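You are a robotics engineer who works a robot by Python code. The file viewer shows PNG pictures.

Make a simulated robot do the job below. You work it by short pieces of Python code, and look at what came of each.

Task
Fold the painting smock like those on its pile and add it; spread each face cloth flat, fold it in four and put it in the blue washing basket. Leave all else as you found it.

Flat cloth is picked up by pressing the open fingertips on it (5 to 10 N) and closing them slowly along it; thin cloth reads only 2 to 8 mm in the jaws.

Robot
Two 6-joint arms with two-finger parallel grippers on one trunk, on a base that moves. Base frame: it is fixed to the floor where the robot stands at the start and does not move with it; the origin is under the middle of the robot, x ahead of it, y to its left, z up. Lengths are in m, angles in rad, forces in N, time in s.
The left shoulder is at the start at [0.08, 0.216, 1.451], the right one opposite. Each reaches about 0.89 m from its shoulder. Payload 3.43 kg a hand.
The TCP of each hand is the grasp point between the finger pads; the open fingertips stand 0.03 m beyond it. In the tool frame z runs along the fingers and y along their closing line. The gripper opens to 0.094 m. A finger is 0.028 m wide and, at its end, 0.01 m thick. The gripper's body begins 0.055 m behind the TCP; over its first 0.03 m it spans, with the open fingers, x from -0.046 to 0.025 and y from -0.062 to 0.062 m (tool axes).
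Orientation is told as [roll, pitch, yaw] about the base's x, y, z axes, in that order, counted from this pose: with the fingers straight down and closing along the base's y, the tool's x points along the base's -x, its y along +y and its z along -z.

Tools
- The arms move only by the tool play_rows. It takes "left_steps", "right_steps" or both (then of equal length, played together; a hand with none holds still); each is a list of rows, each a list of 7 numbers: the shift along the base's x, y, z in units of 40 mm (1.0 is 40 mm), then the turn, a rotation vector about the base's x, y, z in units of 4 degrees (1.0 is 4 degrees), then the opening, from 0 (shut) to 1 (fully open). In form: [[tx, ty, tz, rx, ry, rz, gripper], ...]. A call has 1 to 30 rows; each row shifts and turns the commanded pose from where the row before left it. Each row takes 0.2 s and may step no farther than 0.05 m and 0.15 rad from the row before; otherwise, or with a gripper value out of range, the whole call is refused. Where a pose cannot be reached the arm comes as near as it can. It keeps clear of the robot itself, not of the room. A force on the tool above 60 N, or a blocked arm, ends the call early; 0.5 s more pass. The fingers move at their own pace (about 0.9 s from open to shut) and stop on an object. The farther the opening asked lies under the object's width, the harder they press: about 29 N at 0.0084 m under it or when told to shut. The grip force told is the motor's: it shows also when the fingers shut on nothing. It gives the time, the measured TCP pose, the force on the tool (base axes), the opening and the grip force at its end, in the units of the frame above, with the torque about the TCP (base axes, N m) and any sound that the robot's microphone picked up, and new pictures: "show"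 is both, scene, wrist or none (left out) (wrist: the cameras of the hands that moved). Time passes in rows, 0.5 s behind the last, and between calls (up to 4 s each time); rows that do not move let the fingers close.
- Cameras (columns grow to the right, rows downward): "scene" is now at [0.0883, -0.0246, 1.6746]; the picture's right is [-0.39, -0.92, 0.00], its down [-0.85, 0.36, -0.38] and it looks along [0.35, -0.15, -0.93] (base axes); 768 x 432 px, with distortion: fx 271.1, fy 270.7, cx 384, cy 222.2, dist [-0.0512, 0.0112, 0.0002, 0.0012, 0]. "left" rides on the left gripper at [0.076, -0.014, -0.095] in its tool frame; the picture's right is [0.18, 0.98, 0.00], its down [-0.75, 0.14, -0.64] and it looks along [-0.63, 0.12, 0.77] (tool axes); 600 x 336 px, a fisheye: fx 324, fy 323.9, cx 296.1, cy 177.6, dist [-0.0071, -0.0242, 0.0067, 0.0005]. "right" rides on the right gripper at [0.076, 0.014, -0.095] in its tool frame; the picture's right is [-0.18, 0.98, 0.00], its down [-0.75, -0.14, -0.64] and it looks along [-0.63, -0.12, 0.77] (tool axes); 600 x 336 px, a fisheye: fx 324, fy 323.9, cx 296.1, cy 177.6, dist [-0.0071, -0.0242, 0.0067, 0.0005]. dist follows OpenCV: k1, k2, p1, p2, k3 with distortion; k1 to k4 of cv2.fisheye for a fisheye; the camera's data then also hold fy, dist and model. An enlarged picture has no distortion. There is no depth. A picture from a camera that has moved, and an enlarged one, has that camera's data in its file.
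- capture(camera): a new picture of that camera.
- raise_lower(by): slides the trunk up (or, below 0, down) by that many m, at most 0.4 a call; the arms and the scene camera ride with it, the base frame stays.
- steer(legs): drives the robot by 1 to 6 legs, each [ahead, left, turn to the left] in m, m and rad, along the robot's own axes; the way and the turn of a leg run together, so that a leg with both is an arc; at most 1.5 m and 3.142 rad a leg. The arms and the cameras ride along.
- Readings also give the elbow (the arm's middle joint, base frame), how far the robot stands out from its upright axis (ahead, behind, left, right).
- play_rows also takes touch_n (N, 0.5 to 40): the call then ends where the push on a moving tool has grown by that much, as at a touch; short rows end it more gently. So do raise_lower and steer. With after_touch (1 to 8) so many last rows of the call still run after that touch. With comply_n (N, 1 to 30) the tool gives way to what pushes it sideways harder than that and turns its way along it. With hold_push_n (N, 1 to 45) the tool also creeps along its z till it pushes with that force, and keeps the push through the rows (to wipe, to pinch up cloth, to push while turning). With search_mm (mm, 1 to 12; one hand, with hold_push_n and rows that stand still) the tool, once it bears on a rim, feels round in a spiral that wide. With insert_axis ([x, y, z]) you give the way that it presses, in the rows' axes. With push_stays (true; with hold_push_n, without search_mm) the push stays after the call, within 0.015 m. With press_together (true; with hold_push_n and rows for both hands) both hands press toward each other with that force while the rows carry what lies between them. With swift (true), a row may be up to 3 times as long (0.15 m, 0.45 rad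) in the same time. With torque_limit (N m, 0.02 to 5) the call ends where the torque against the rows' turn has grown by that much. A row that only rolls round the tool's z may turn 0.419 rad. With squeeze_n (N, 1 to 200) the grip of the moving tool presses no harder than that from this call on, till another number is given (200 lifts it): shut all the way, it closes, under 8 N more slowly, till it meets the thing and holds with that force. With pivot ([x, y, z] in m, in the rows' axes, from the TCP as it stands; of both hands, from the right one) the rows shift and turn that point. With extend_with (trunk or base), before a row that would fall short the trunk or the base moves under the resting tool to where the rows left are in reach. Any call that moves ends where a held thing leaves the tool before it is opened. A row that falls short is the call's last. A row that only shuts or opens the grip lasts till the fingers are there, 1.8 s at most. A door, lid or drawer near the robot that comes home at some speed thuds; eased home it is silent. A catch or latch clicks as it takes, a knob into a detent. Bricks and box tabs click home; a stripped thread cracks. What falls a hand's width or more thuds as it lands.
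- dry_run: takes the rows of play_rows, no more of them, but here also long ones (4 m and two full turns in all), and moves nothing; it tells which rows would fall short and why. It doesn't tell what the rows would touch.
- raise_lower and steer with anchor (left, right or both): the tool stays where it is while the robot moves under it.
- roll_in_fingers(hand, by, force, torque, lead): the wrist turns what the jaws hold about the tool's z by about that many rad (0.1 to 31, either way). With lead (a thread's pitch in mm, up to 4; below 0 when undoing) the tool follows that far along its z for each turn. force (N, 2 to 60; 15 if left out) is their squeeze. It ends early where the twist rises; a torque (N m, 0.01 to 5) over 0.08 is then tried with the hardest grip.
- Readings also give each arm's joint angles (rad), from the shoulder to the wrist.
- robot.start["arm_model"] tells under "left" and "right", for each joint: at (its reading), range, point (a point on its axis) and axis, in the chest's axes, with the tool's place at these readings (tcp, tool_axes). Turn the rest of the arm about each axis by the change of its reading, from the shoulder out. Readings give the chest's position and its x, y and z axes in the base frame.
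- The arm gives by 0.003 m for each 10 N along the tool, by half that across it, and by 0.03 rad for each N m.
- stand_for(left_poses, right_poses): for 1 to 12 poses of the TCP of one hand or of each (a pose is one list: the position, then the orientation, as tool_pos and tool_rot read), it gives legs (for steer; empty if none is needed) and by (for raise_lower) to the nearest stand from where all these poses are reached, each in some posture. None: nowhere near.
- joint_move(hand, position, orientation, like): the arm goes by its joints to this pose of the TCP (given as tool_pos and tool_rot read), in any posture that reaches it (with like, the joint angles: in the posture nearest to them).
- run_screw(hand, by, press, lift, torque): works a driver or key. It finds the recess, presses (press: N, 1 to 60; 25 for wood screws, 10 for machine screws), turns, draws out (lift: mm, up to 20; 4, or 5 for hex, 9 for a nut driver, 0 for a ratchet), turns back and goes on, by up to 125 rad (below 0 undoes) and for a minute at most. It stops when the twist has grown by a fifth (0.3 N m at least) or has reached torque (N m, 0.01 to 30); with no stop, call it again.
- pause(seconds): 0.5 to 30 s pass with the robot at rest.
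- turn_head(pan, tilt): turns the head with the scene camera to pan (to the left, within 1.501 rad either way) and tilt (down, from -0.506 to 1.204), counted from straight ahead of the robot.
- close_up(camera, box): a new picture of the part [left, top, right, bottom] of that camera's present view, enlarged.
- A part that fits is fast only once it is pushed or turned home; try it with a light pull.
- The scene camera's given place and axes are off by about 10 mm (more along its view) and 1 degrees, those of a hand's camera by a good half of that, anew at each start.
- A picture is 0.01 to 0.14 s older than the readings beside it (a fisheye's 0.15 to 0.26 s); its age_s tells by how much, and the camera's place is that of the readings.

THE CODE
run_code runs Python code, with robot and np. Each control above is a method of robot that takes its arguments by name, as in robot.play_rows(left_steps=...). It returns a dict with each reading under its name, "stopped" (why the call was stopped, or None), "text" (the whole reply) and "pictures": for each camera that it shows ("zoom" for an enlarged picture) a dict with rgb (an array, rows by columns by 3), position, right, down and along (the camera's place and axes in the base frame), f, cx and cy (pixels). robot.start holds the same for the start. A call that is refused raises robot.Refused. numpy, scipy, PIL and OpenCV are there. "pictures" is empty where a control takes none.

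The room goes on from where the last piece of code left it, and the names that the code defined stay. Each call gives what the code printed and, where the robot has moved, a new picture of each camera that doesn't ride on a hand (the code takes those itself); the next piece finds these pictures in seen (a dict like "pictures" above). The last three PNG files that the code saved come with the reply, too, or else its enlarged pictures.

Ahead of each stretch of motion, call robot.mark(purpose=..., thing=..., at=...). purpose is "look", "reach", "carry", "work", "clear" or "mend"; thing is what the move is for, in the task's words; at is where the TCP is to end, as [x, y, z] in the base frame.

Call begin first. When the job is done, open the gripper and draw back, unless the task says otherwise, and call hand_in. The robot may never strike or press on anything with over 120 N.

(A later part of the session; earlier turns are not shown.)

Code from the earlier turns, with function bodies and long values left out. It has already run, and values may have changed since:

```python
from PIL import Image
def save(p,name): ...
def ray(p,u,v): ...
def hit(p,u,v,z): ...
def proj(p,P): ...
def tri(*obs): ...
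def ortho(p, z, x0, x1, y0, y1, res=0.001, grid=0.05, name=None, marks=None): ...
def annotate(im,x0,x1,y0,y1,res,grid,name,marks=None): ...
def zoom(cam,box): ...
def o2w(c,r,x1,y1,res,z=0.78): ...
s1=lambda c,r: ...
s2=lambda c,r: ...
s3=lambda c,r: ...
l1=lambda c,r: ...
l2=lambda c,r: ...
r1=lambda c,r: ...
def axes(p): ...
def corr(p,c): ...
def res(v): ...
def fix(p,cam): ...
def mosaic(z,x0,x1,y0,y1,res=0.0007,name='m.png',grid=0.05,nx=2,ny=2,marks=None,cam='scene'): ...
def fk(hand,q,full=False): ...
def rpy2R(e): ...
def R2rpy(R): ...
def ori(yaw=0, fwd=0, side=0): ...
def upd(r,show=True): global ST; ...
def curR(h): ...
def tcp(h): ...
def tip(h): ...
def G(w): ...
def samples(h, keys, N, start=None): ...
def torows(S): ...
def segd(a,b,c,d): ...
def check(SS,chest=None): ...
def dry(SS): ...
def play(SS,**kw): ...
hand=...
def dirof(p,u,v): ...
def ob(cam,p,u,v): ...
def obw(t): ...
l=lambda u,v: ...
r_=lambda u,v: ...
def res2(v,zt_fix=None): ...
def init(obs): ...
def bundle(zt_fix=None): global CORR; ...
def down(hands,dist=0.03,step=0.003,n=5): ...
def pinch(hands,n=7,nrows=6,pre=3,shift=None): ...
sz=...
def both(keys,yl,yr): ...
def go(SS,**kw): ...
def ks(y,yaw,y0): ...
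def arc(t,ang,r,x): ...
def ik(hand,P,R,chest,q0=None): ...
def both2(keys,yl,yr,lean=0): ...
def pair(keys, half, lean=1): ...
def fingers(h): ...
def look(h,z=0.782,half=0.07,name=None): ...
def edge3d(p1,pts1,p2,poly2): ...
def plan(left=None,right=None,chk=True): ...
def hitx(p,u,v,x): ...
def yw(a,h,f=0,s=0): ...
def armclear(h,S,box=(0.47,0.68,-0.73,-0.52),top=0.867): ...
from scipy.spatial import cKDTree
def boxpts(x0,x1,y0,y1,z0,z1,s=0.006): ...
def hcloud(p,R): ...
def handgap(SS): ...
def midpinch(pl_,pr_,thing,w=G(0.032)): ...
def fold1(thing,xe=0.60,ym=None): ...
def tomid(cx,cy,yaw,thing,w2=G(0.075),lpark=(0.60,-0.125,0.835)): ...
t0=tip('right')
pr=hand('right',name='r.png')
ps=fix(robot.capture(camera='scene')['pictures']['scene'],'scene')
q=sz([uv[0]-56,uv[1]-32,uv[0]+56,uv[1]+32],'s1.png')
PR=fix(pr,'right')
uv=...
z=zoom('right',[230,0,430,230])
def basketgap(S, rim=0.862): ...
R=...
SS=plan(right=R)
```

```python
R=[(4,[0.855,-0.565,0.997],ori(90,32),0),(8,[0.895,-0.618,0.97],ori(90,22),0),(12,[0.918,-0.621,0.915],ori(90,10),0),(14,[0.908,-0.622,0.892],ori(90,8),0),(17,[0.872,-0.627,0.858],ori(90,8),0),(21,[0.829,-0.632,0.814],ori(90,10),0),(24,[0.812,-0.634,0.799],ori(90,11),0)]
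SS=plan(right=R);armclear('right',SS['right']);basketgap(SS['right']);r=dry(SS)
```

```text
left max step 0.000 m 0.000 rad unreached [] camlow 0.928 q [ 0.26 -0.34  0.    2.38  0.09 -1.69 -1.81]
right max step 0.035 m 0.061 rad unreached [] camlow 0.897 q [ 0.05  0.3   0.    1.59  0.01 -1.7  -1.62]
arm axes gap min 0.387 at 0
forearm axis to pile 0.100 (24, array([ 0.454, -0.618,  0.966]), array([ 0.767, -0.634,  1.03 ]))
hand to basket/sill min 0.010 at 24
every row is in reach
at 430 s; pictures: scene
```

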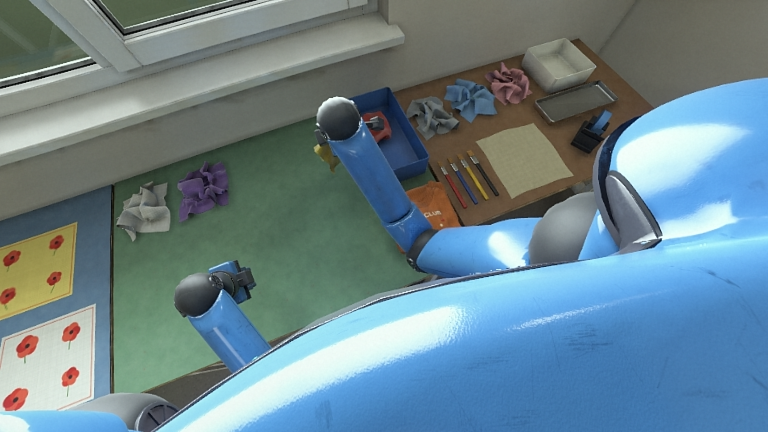

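```python
robot.mark(purpose='carry',thing='yellow face cloth',at=[0.806,-0.634,0.828])
S=SS['right'];print(len(S))
play({'right':S[:18]})
pr=hand('right',name='r.png')
z=zoom('right',[200,0,460,260]);Image.fromarray(z['rgb']).save('rz.png')
q=sz([340,98,410,160],'s2.png')
```

```text
25
t 433.7 stopped: None
  left tip [ 0.6001 -0.1248  0.8356] rpy [ 20.    0.2 -90.1] F [-2.9, -0.8, 1.5] w 0.0304 gf 0.0
  right tip [ 0.872  -0.6274  0.8582] rpy [-8.1  0.2 90.3] F [3.0, 1.0, 2.0] w 0.0036 gf 6.7
at 434 s; pictures: scene, r.png, rz.png, s2.png
```

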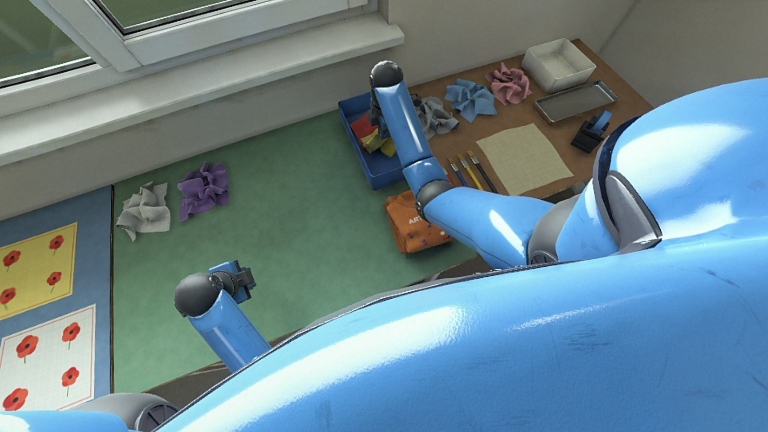

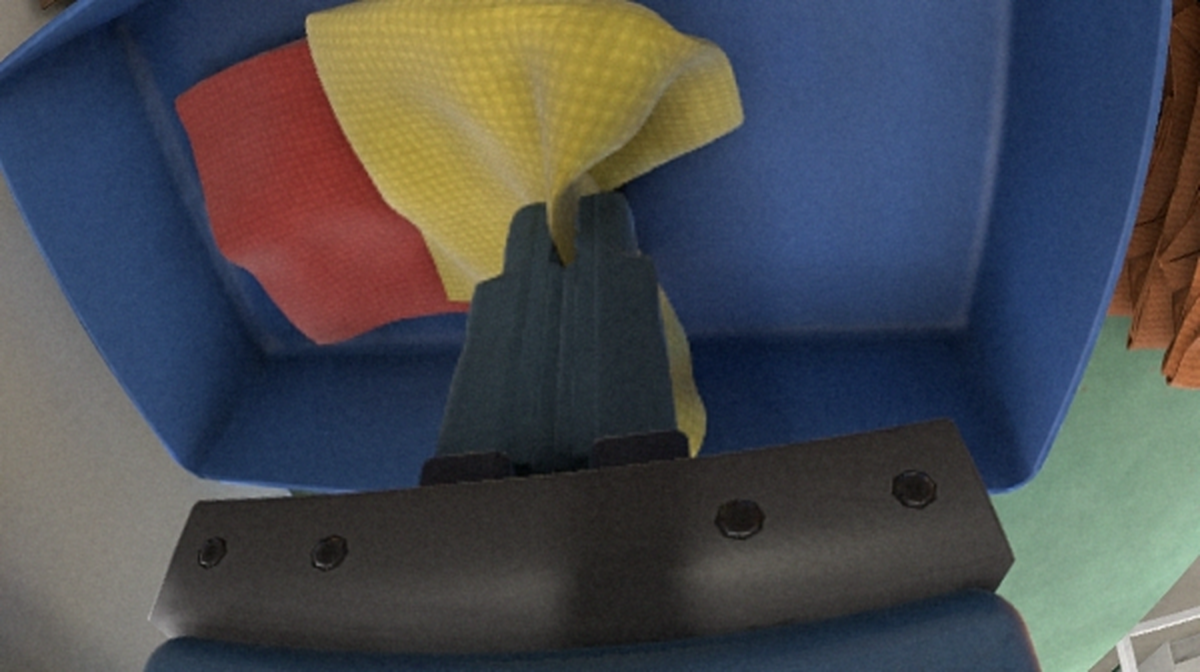

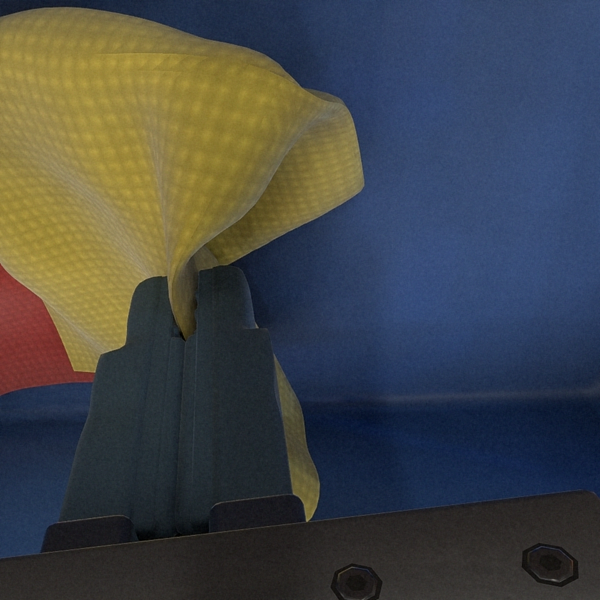

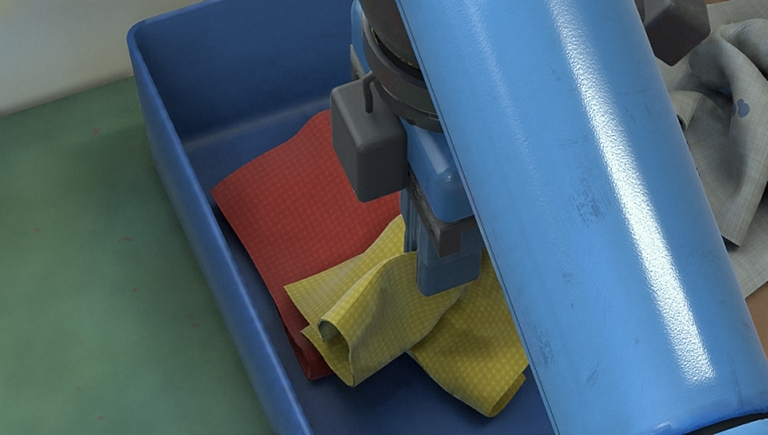

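```python
PR=fix(pr,'right');print('M',tri((q,490,415),(PR,743/2,122/2)),tri((q,527,378),(PR,722/2,45/2)))
xc=0.826
R=[(4,[0.878,-0.622,0.925],ori(88,13),0),(8,[0.868,-0.595,0.988],ori(72,25),0),(13,[0.842,-0.50,0.995],ori(36,27),0),(18,[xc,-0.452,0.962],ori(3,21),0),(21,[xc,-0.468,0.930],ori(0,15,5),0),
   (25,[xc,-0.535,0.917],ori(0,12,11),0),(28,[xc,-0.587,0.893],ori(0,8,13),0),(31,[xc,-0.628,0.85],ori(0,3,13),0),(34,[xc,-0.657,0.813],ori(0,0,11),0),(36,[xc,-0.668,0.800],ori(0,0,9),0)]
SS=plan(right=R);armclear('right',SS['right']);basketgap(SS['right']);r=dry(SS);print(len(SS['right']))
```

```text
M (array([ 0.8288, -0.6321,  0.7952]), [0.002, 0.002]) (array([ 0.8347, -0.6565,  0.802 ]), [0.0005, 0.0005])
left max step 0.000 m 0.000 rad unreached [] camlow 0.928 q [ 0.26 -0.34  0.    2.38  0.09 -1.7  -1.81]
right max step 0.023 m 0.143 rad unreached [] camlow 0.898 q [ 0.18  0.49  0.    1.3   0.16 -1.81 -0.14]
arm axes gap min 0.386 at 17
forearm axis to pile 0.121 (25, array([ 0.498, -0.598,  0.988]), array([ 0.777, -0.579,  1.143]))
hand to basket/sill min 0.012 at 36
every row is in reach
37
at 434 s; pictures: scene
```

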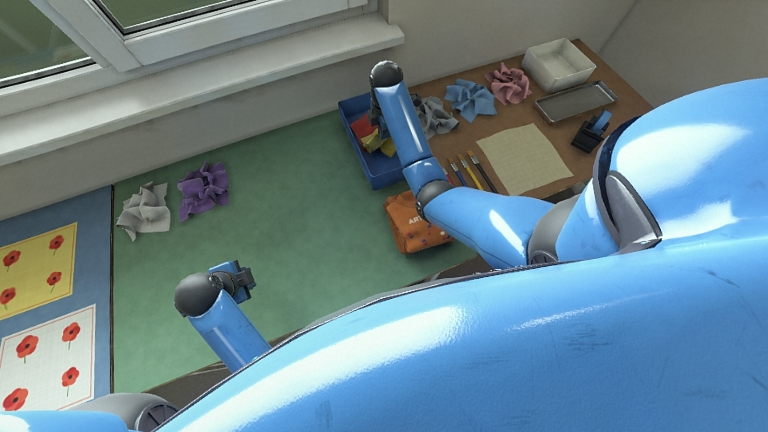

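```python
robot.mark(purpose='mend',thing='yellow face cloth',at=[0.822,-0.594,0.922])
S=SS['right']
play({'right':S[:29]})
pr=hand('right',name='r.png')
q=sz([335,110,415,180],'s2.png')
```

```text
t 440.1 stopped: None
  left tip [ 0.6003 -0.1245  0.8353] rpy [ 20.    0.2 -90.1] F [-3.0, -0.8, 1.4] w 0.0304 gf 0.1
  right tip [ 0.8252 -0.5866  0.8928] rpy [13.  -8.  -1.1] F [2.4, 1.4, 0.7] w 0.0036 gf 6.9
at 441 s; pictures: scene, r.png, s2.png
```

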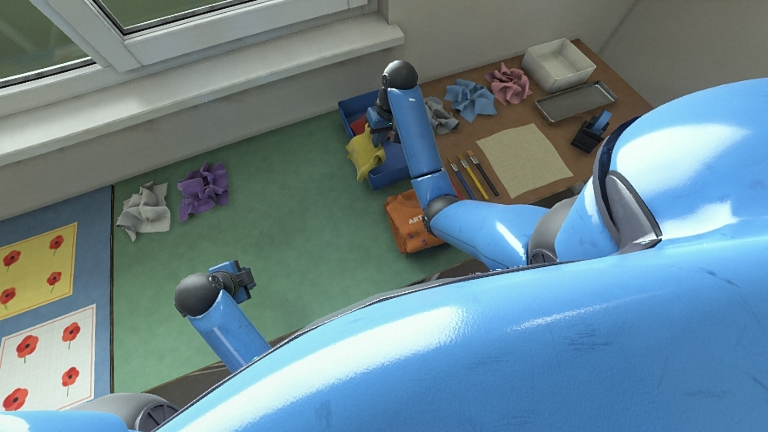

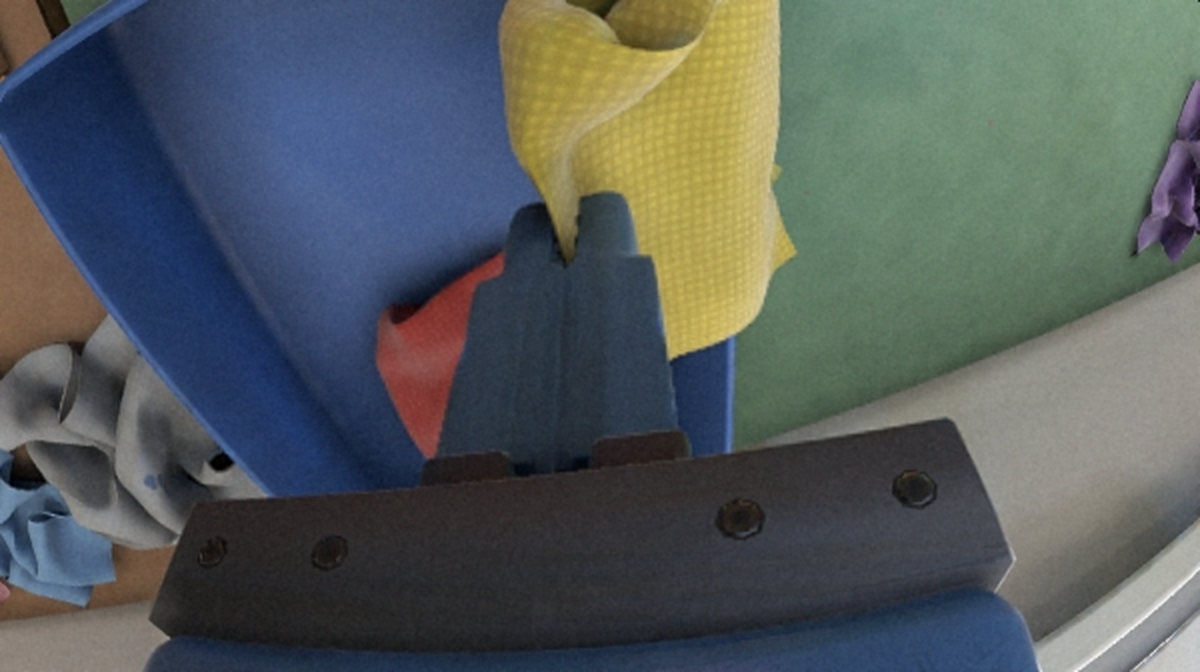

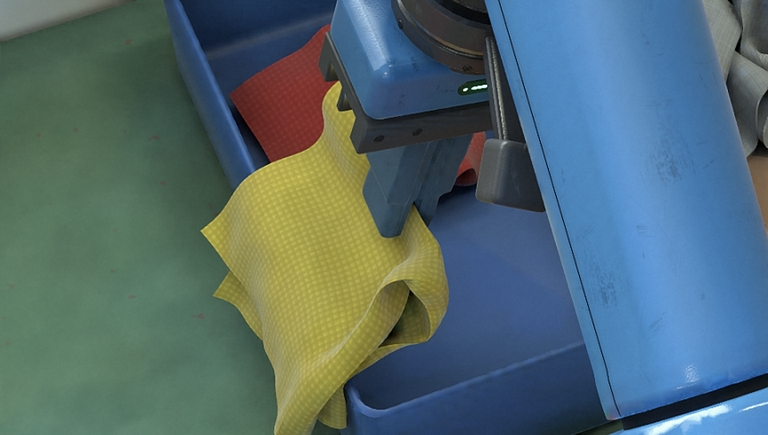

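```python
PR=fix(pr,'right')
for uv in [(318,420),(345,385),(380,355),(430,340),(245,182),(352,405),(380,412),(580,345)]: print(uv,hit(q,*uv,0.86).round(3),hit(q,*uv,0.875).round(3))
print(tri((q,201,232),(PR,795/2,252/2)),tri((q,213,296),(PR,780/2,168/2)))
q3=sz([345,155,395,195],'s1.png')
z=zoom('right',[170,100,290,240]);Image.fromarray(z['rgb']).save('rz.png')
```

```text
(318, 420) [ 0.747 -0.516  0.86 ] [ 0.737 -0.514  0.875]
(345, 385) [ 0.76  -0.535  0.86 ] [ 0.75  -0.533  0.875]
(380, 355) [ 0.769 -0.557  0.86 ] [ 0.759 -0.554  0.875]
(430, 340) [ 0.767 -0.583  0.86 ] [ 0.757 -0.579  0.875]
(245, 182) [ 0.894 -0.534  0.86 ] [ 0.881 -0.531  0.875]
(352, 405) [ 0.748 -0.534  0.86 ] [ 0.738 -0.532  0.875]
(380, 412) [ 0.739 -0.545  0.86 ] [ 0.729 -0.542  0.875]
(580, 345) [ 0.735 -0.648  0.86 ] [ 0.726 -0.642  0.875]
(array([ 0.8869, -0.5045,  0.8466]), [0.0017, 0.0017]) (array([ 0.8659, -0.499 ,  0.8221]), [0.0019, 0.0019])
at 441 s; pictures: s1.png, rz.png
```

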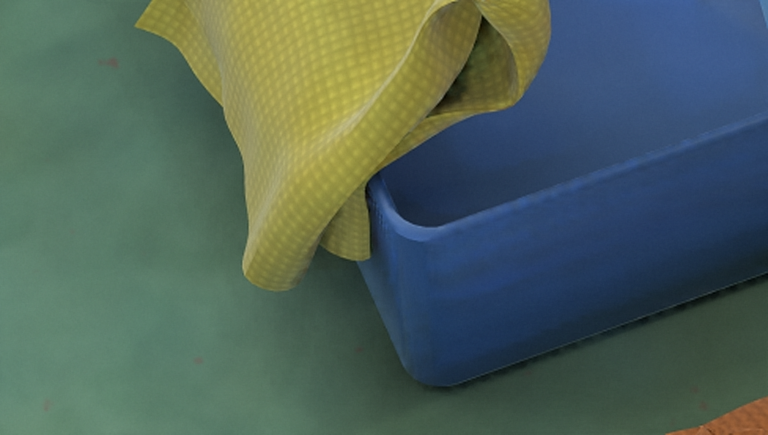

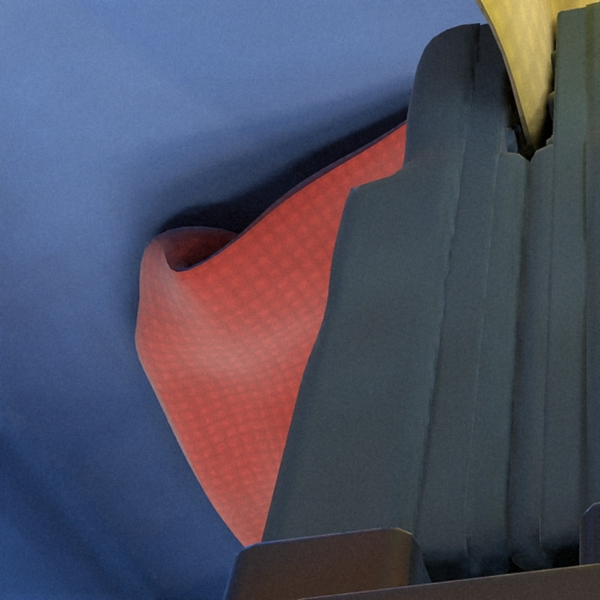

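```python
xc=0.830
R=[(3,[xc,-0.628,0.852],ori(0,3,13),0),(6,[xc,-0.657,0.815],ori(0,0,11),0),(8,[xc,-0.668,0.800],ori(0,0,9),0)]
SS=plan(right=R);basketgap(SS['right'])
robot.mark(purpose='carry',thing='yellow face cloth',at=[xc,-0.673,0.83])
go(SS)
pr=hand('right',name='r.png')
q=sz([340,110,420,180],'s2.png')
```

```text
left max step 0.000 m 0.000 rad unreached [] camlow 0.928 q [ 0.26 -0.34  0.    2.38  0.09 -1.69 -1.81]
right max step 0.024 m 0.038 rad unreached [] camlow 0.898 q [ 0.18  0.5   0.    1.28  0.16 -1.81 -0.14]
arm axes gap min 0.476 at 0
hand to basket/sill min 0.012 at 8
every row is in reach
t 442.7 stopped: None
  left tip [ 0.6004 -0.1247  0.8354] rpy [ 20.    0.2 -90.1] F [-3.0, -0.6, 1.4] w 0.0304 gf 0.1
  right tip [ 0.8307 -0.6676  0.8003] rpy [ 9.5 -0.1  0. ] F [1.5, 0.7, 3.1] w 0.0036 gf 6.9
at 443 s; pictures: scene, r.png, s2.png
```

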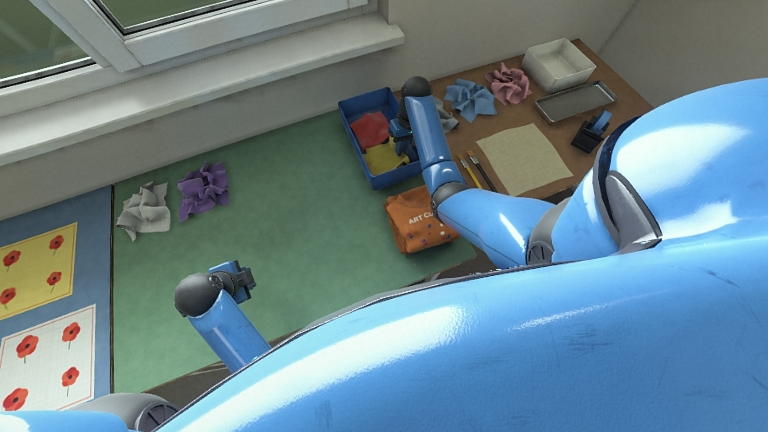

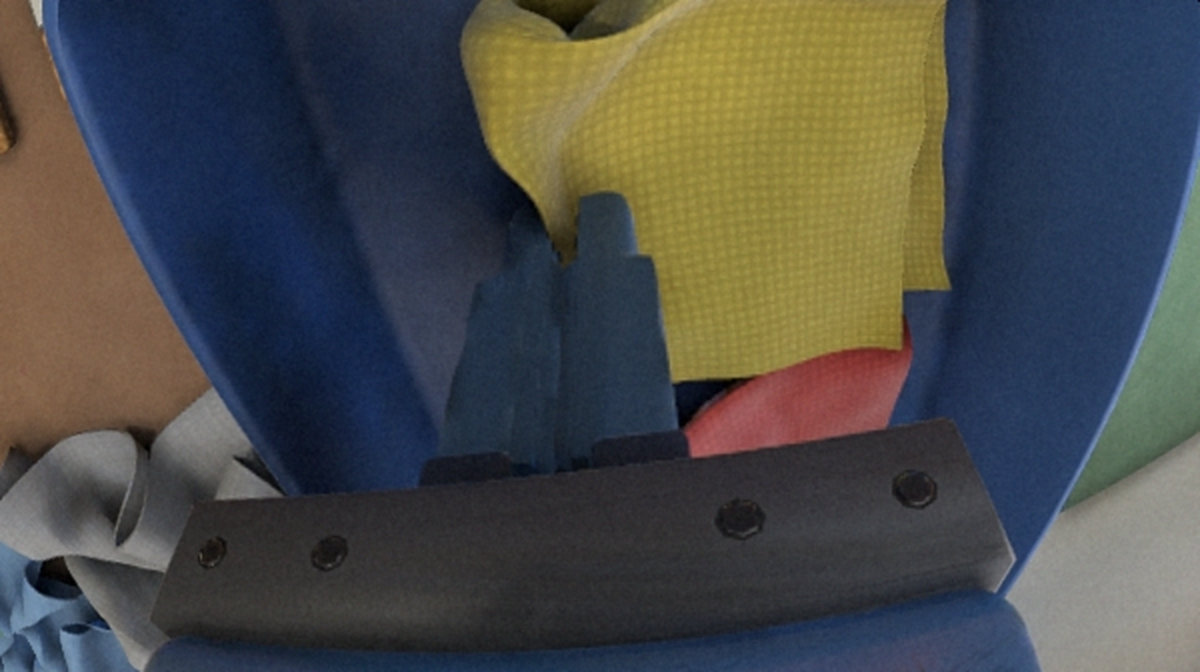

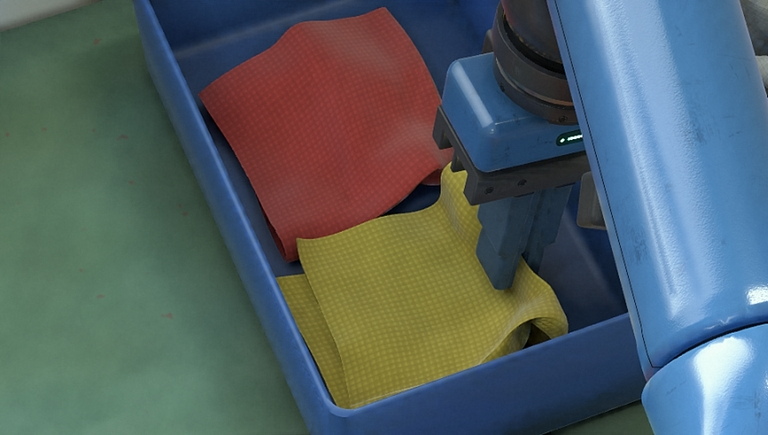

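```python
w=G(0.024)
R=[(3,[xc,-0.670,0.803],ori(0,0,8),w),(7,[xc+0.003,-0.668,0.85],ori(4,5,5),w),(13,[0.86,-0.645,0.868],ori(48,16,2),G(0.04)),(19,[0.885,-0.625,0.845],ori(88,22,0),G(0.042))]
SS=plan(right=R);basketgap(SS['right']);armclear('right',SS['right'])
robot.mark(purpose='clear',thing='yellow face cloth',at=[0.874,-0.625,0.873])
go(SS)
pr=hand('right',name='r.png')
z=zoom('right',[130,20,390,280]);Image.fromarray(z['rgb']).save('rz.png')
q=sz([340,110,420,180],'s2.png')
```

```text
left max step 0.000 m 0.000 rad unreached [] camlow 0.928 q [ 0.26 -0.34  0.    2.38  0.09 -1.69 -1.81]
right max step 0.016 m 0.141 rad unreached [] camlow 0.898 q [ 0.03  0.4   0.    1.54  0.01 -1.56 -1.56]
arm axes gap min 0.467 at 23
hand to basket/sill min 0.011 at 3
forearm axis to pile 0.115 (23, array([ 0.488, -0.616,  0.982]), array([ 0.797, -0.625,  1.063]))
every row is in reach
t 447.7 stopped: None
  left tip [ 0.6004 -0.1247  0.8354] rpy [ 20.    0.2 -90.1] F [-3.1, -0.5, 1.5] w 0.0304 gf 0.0
  right tip [ 0.8855 -0.625   0.8449] rpy [-22.2  -0.8  88.1] F [2.0, 1.0, 2.4] w 0.0403 gf 0.0
at 448 s; pictures: scene, r.png, rz.png, s2.png
```

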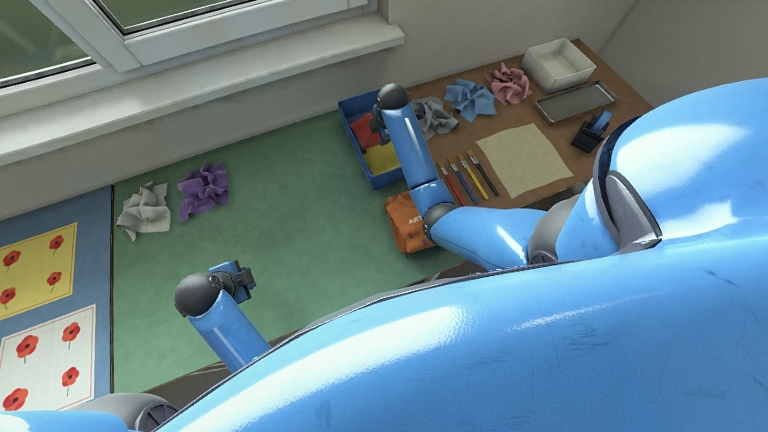

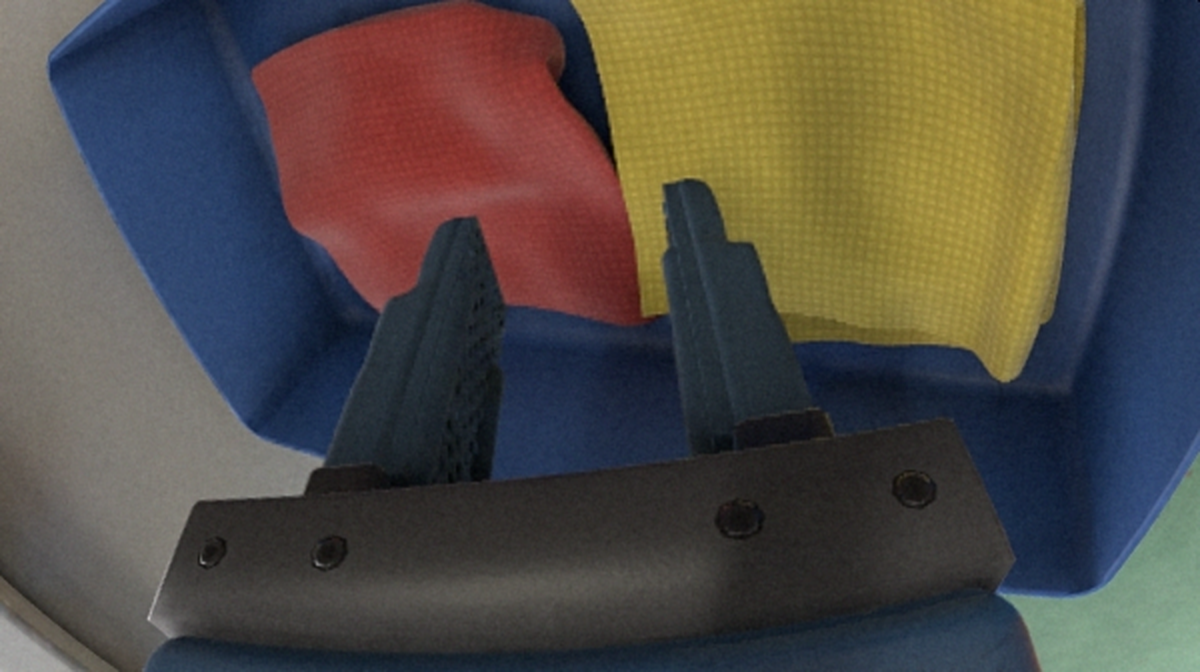

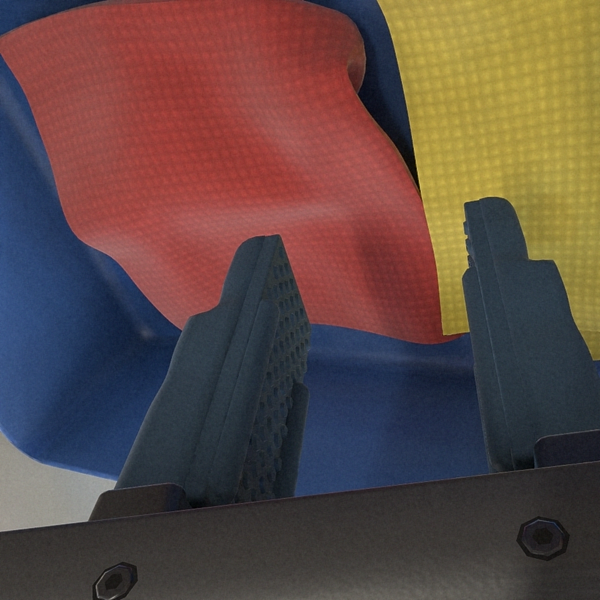

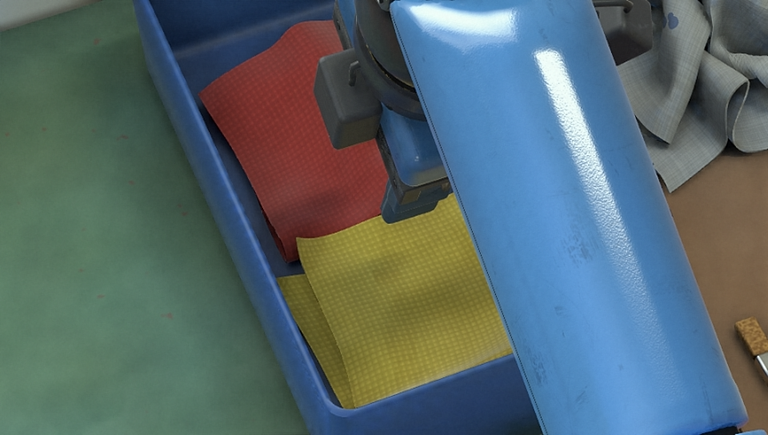

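```python
PR=fix(pr,'right');c=q['position'];print(c,PR['position'])
nose=np.array([(0.883,-0.563),(0.890,-0.583),(0.898,-0.60),(0.908,-0.62),(0.914,-0.64),(0.918,-0.66)])
for z in (0.795,0.80,0.805,0.81,0.815):
    s=(c[2]-z)/(c[2]-0.793);N=c[:2]+(nose-c[:2])*s
    out=[]
    for uv in [(619,175),(604,142),(585,118),(560,92)]:
        p=hit(PR,uv[0]/2,uv[1]/2,z);out.append((p[:2].round(3).tolist(),round(float(p[0]-np.interp(-p[1],-N[:,1],N[:,0])),4)))
    print(z,out)
for uv in [(641,314),(620,180),(605,100),(575,5)]: print('yellow',hit(PR,uv[0]/2,uv[1]/2,0.79).round(3),hit(PR,uv[0]/2,uv[1]/2,0.80).round(3))
print(tri((q,297,238),(PR,641/2,314/2)), tri((q,200,93),(PR,378/2,310/2)))
ortho(PR,0.80,0.76,1.05,-0.72,-0.54,0.0003,0.02,'or.png')
```

```text
[ 0.3212948  -0.42022987  1.52734351] [ 0.81979655 -0.69829539  0.95546351]
0.795 [([0.894, -0.619], -0.0116), ([0.897, -0.63], -0.0127), ([0.901, -0.638], -0.0109), ([0.907, -0.646], -0.007)]
0.8 [([0.892, -0.621], -0.0113), ([0.894, -0.632], -0.0121), ([0.898, -0.639], -0.0103), ([0.904, -0.648], -0.0063)]
0.805 [([0.89, -0.624], -0.0108), ([0.892, -0.634], -0.0116), ([0.896, -0.641], -0.0094), ([0.901, -0.65], -0.0056)]
0.81 [([0.887, -0.626], -0.0102), ([0.89, -0.636], -0.0109), ([0.893, -0.643], -0.0086), ([0.899, -0.651], -0.0049)]
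0.815 [([0.885, -0.628], -0.0097), ([0.887, -0.638], -0.01), ([0.891, -0.645], -0.0078), ([0.896, -0.653], -0.0042)]
yellow [ 0.899 -0.561  0.79 ] [ 0.895 -0.57   0.8  ]
yellow [ 0.897 -0.614  0.79 ] [ 0.892 -0.619  0.8  ]
yellow [ 0.896 -0.641  0.79 ] [ 0.891 -0.644  0.8  ]
yellow [ 0.898 -0.67   0.79 ] [ 0.893 -0.672  0.8  ]
(array([ 0.8924, -0.5717,  0.8008]), [0.0017, 0.0017]) (array([ 1.0166, -0.5603,  0.7958]), [0.003, 0.003])
at 448 s; pictures: or.png
```

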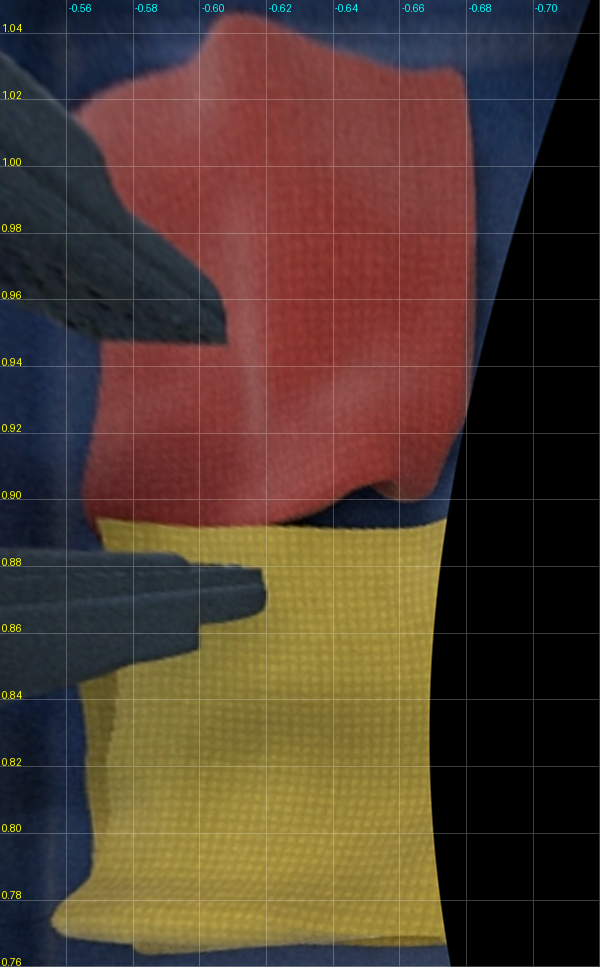

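```python
w=G(0.040)
R=[(4,[0.888,-0.622,0.829],ori(90,40),w),(6,[0.900,-0.622,0.8165],ori(90,41),w),(9,[0.920,-0.622,0.807],ori(90,41),w)]
SS=plan(right=R);basketgap(SS['right']);armclear('right',SS['right'])
robot.mark(purpose='mend',thing='red face cloth',at=[0.90,-0.622,0.83])
go(SS)
pr=hand('right',name='r.png')
z=zoom('right',[180,40,400,260]);Image.fromarray(z['rgb']).save('rz.png')
q=sz([345,120,400,168],'s2.png')
```

```text
left max step 0.000 m 0.000 rad unreached [] camlow 0.928 q [ 0.26 -0.34  0.    2.38  0.09 -1.69 -1.81]
right max step 0.009 m 0.107 rad unreached [] camlow 0.876 q [ 0.02  0.27  0.    1.48  0.02 -1.04 -1.6 ]
arm axes gap min 0.448 at 4
hand to basket/sill min 0.005 at 9
forearm axis to pile 0.094 (6, array([ 0.428, -0.614,  0.956]), array([ 0.746, -0.622,  0.994]))
every row is in reach
t 449.9 stopped: None
  left tip [ 0.6002 -0.1247  0.8354] rpy [ 20.    0.2 -90.1] F [-2.9, -0.7, 1.3] w 0.0304 gf 0.0
  right tip [ 0.9193 -0.6225  0.8077] rpy [-40.8   0.1  89.8] F [1.5, 0.4, 2.5] w 0.0403 gf 0.1
at 450 s; pictures: scene, r.png, rz.png, s2.png
```

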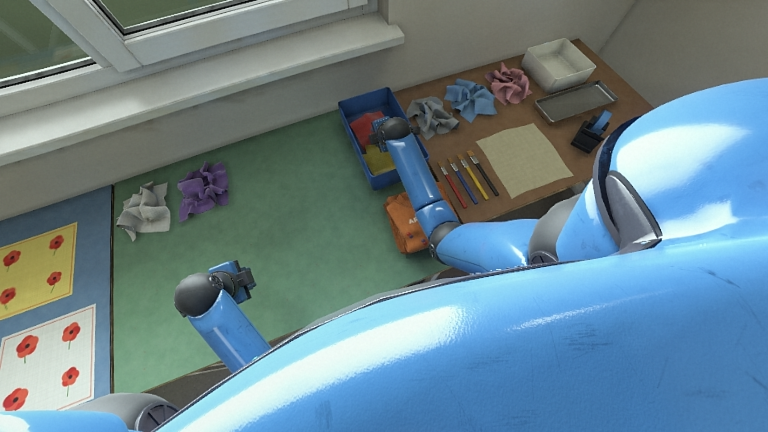

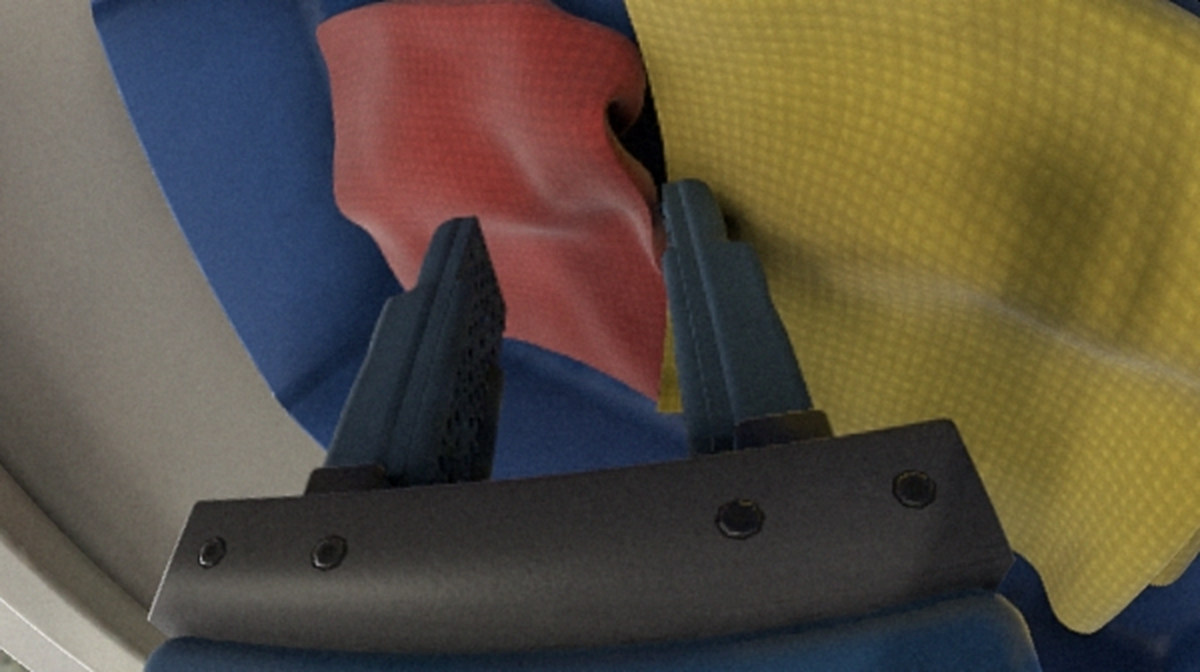

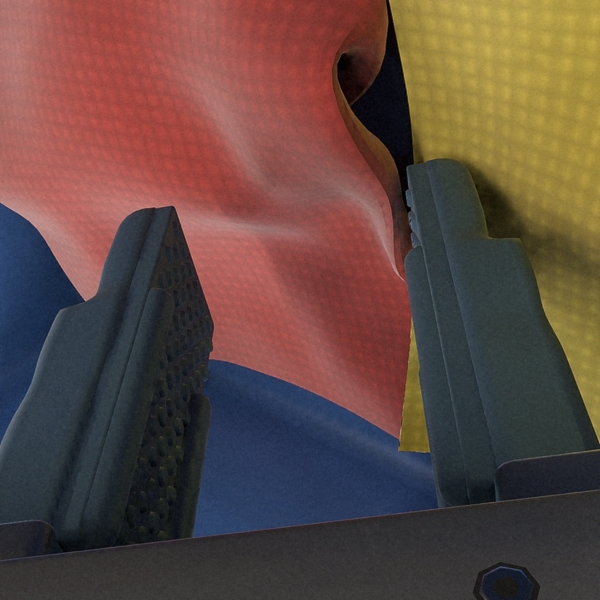

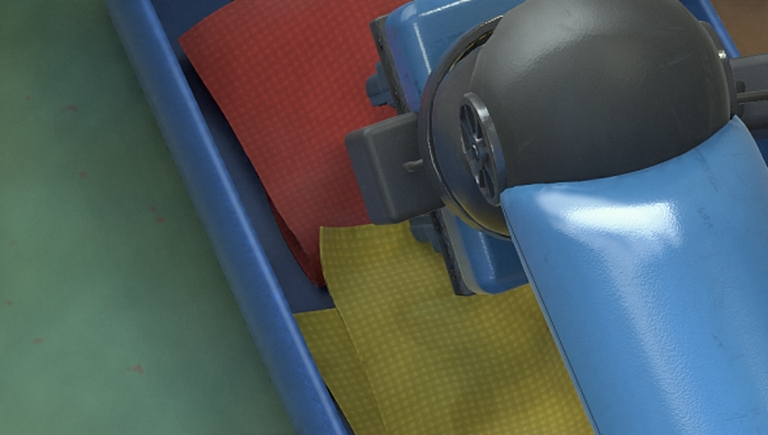

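```python
Z1=fix(z,'right');P1=fix(pr,'right')
def ctr(nx,nz,t,w): return [nx+w/2*np.cos(np.radians(t)),-0.622,nz+w/2*np.sin(np.radians(t))]
R=[(4,ctr(0.909,0.7905,26,0.04),ori(90,26),w)]
SS=plan(right=R);basketgap(SS['right'])
go(SS)
pr=hand('right',name='r.png')
z=zoom('right',[180,40,400,260]);Image.fromarray(z['rgb']).save('rz.png');Z2=fix(z,'right')
q=sz([345,120,400,168],'s2.png')
```

```text
left max step 0.000 m 0.000 rad unreached [] camlow 0.928 q [ 0.26 -0.34  0.    2.38  0.09 -1.69 -1.81]
right max step 0.005 m 0.089 rad unreached [] camlow 0.877 q [ 0.02  0.45  0.    1.29  0.01 -1.29 -1.59]
arm axes gap min 0.455 at 0
hand to basket/sill min 0.006 at 0
every row is in reach
t 451.1 stopped: None
  left tip [ 0.5999 -0.1248  0.8356] rpy [ 20.    0.2 -90.1] F [-2.9, -0.6, 1.3] w 0.0304 gf 0.0
  right tip [ 0.9259 -0.6223  0.8003] rpy [-25.9  -0.3  90.3] F [0.4, 0.1, 5.6] w 0.0403 gf 0.1
at 451 s; pictures: scene, r.png, rz.png, s2.png
```

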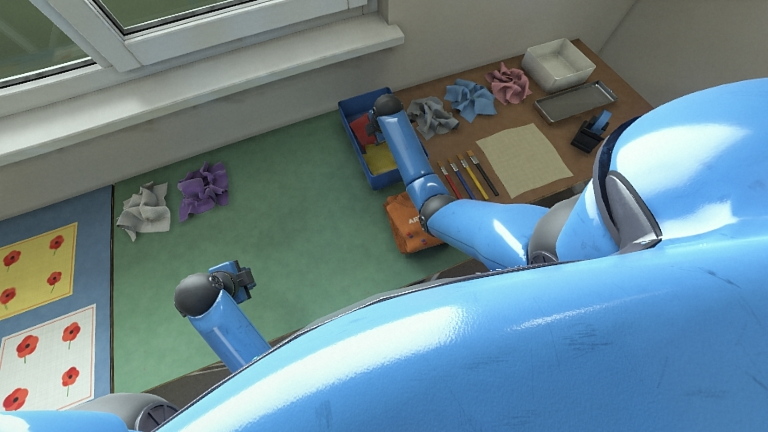

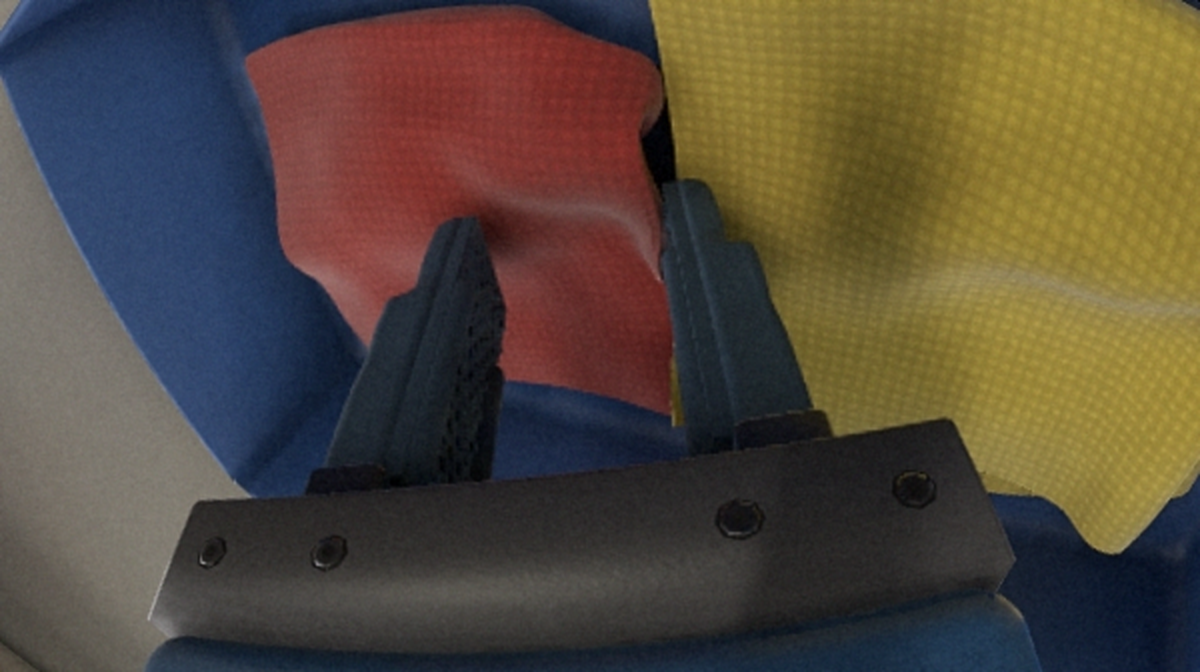

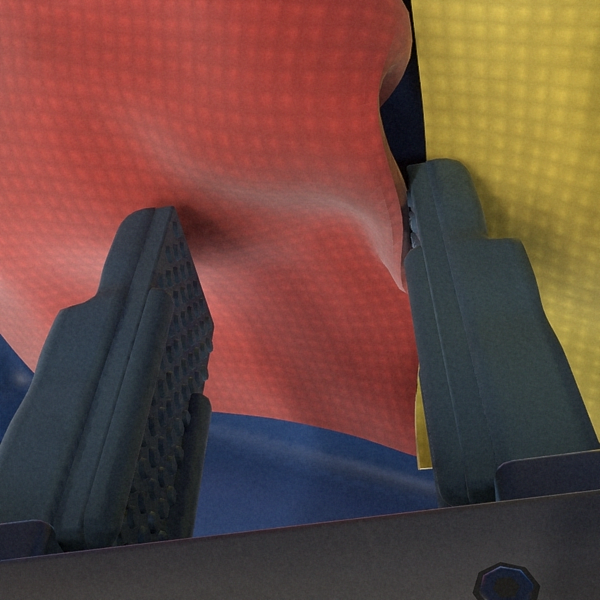

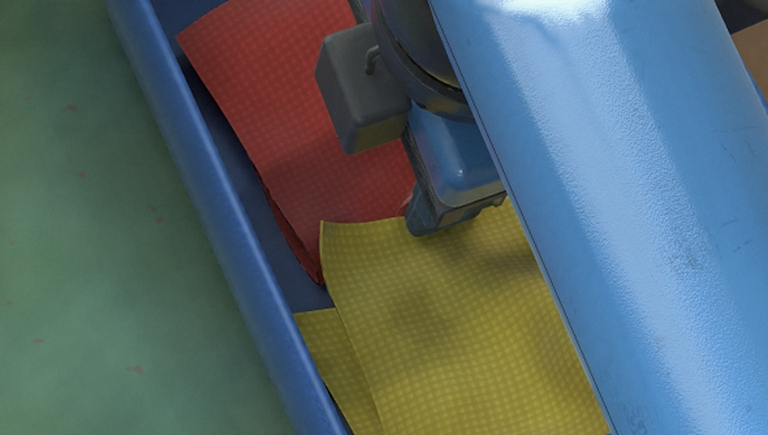

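```python
R=[(4,ctr(0.911,0.789,7,0.04),ori(90,7),w)]
SS=plan(right=R);basketgap(SS['right'])
go(SS)
r=pinch(['right'],n=7,nrows=6,pre=1,shift={'right':[-0.014,0,-0.001]})
pr=hand('right',name='r.png')
z=zoom('right',[180,40,400,260]);Image.fromarray(z['rgb']).save('rz.png')
q=sz([345,120,400,168],'s2.png')
```

```text
left max step 0.000 m 0.000 rad unreached [] camlow 0.928 q [ 0.26 -0.34  0.    2.38  0.09 -1.7  -1.81]
right max step 0.006 m 0.113 rad unreached [] camlow 0.887 q [ 0.02  0.74  0.    0.84  0.   -1.46 -1.59]
arm axes gap min 0.471 at 0
hand to basket/sill min 0.019 at 0
every row is in reach
t 452.9 stopped: None
  left tip [ 0.6001 -0.1246  0.8355] rpy [ 20.    0.2 -90.1] F [-2.9, -0.6, 1.2] w 0.0304 gf 0.2
  right tip [ 0.931  -0.6216  0.7908] rpy [-7.   0.2 90.2] F [1.1, 0.4, 2.3] w 0.0307 gf 0.1
t 455.3 stopped: None
  left tip [ 0.6    -0.1243  0.8353] rpy [ 20.    0.2 -90.1] F [-2.0, -0.9, 1.2] w 0.0304 gf 0.1
  right tip [ 0.9217 -0.6206  0.7912] rpy [-8.3  0.1 90. ] F [6.2, 2.1, 8.9] w 0.0073 gf 20.8
at 455 s; pictures: scene, r.png, rz.png, s2.png
```

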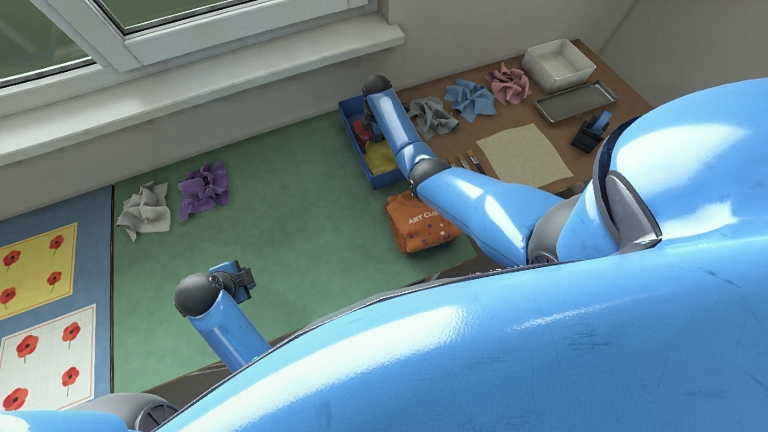

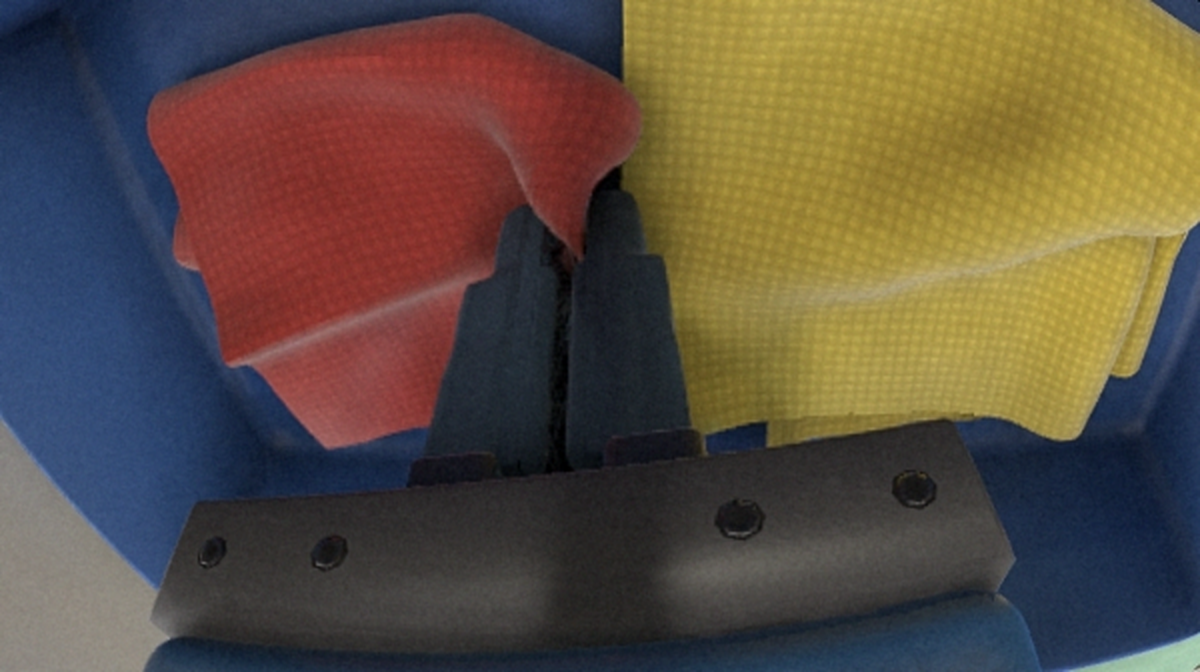

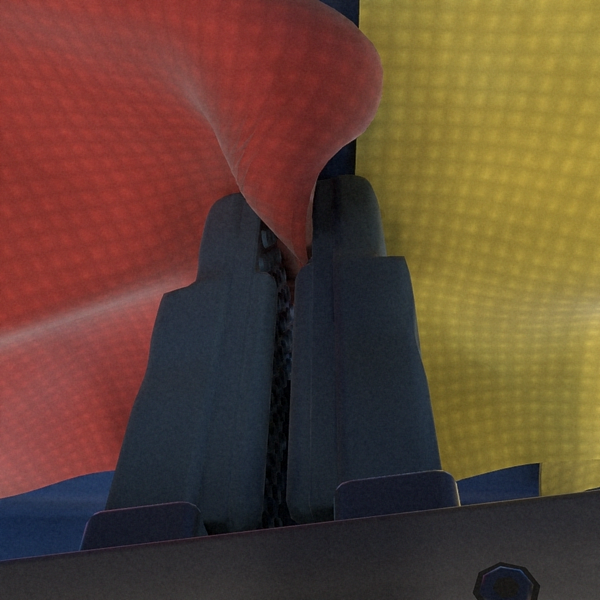

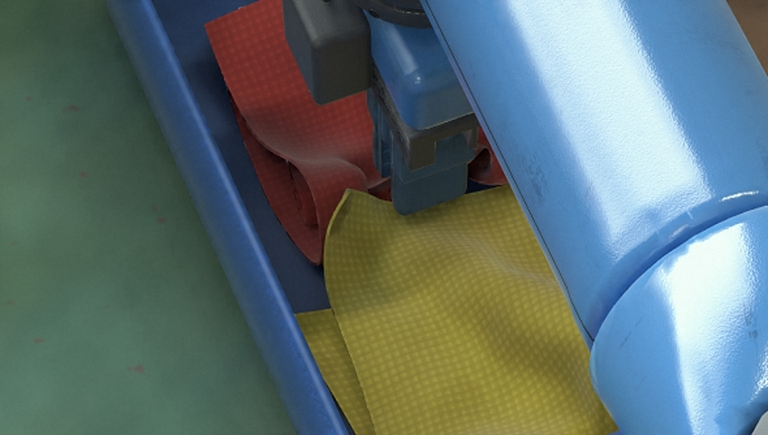

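```python
R=[(3,[0.932,-0.621,0.82],ori(90,11),0),(7,[0.955,-0.621,0.875],ori(90,17),0)]
SS=plan(right=R);basketgap(SS['right'])
robot.mark(purpose='mend',thing='red face cloth',at=[0.946,-0.621,0.904])
go(SS)
pr=hand('right',name='r.png')
q=sz([340,105,415,175],'s2.png')
```

```text
left max step 0.000 m 0.000 rad unreached [] camlow 0.928 q [ 0.26 -0.34  0.    2.38  0.09 -1.69 -1.8 ]
right max step 0.019 m 0.035 rad unreached [] camlow 0.890 q [ 0.02  0.69  0.    1.17  0.01 -1.56 -1.59]
arm axes gap min 0.487 at 1
hand to basket/sill min 0.027 at 0
every row is in reach
t 457.2 stopped: None
  left tip [ 0.6005 -0.1248  0.8354] rpy [ 20.    0.2 -90.1] F [-1.9, -0.9, 1.1] w 0.0304 gf 0.1
  right tip [ 0.9521 -0.6225  0.8694] rpy [-15.7   0.   90.1] F [1.5, 1.1, -0.4] w 0.0034 gf 9.3
at 457 s; pictures: scene, r.png, s2.png
```

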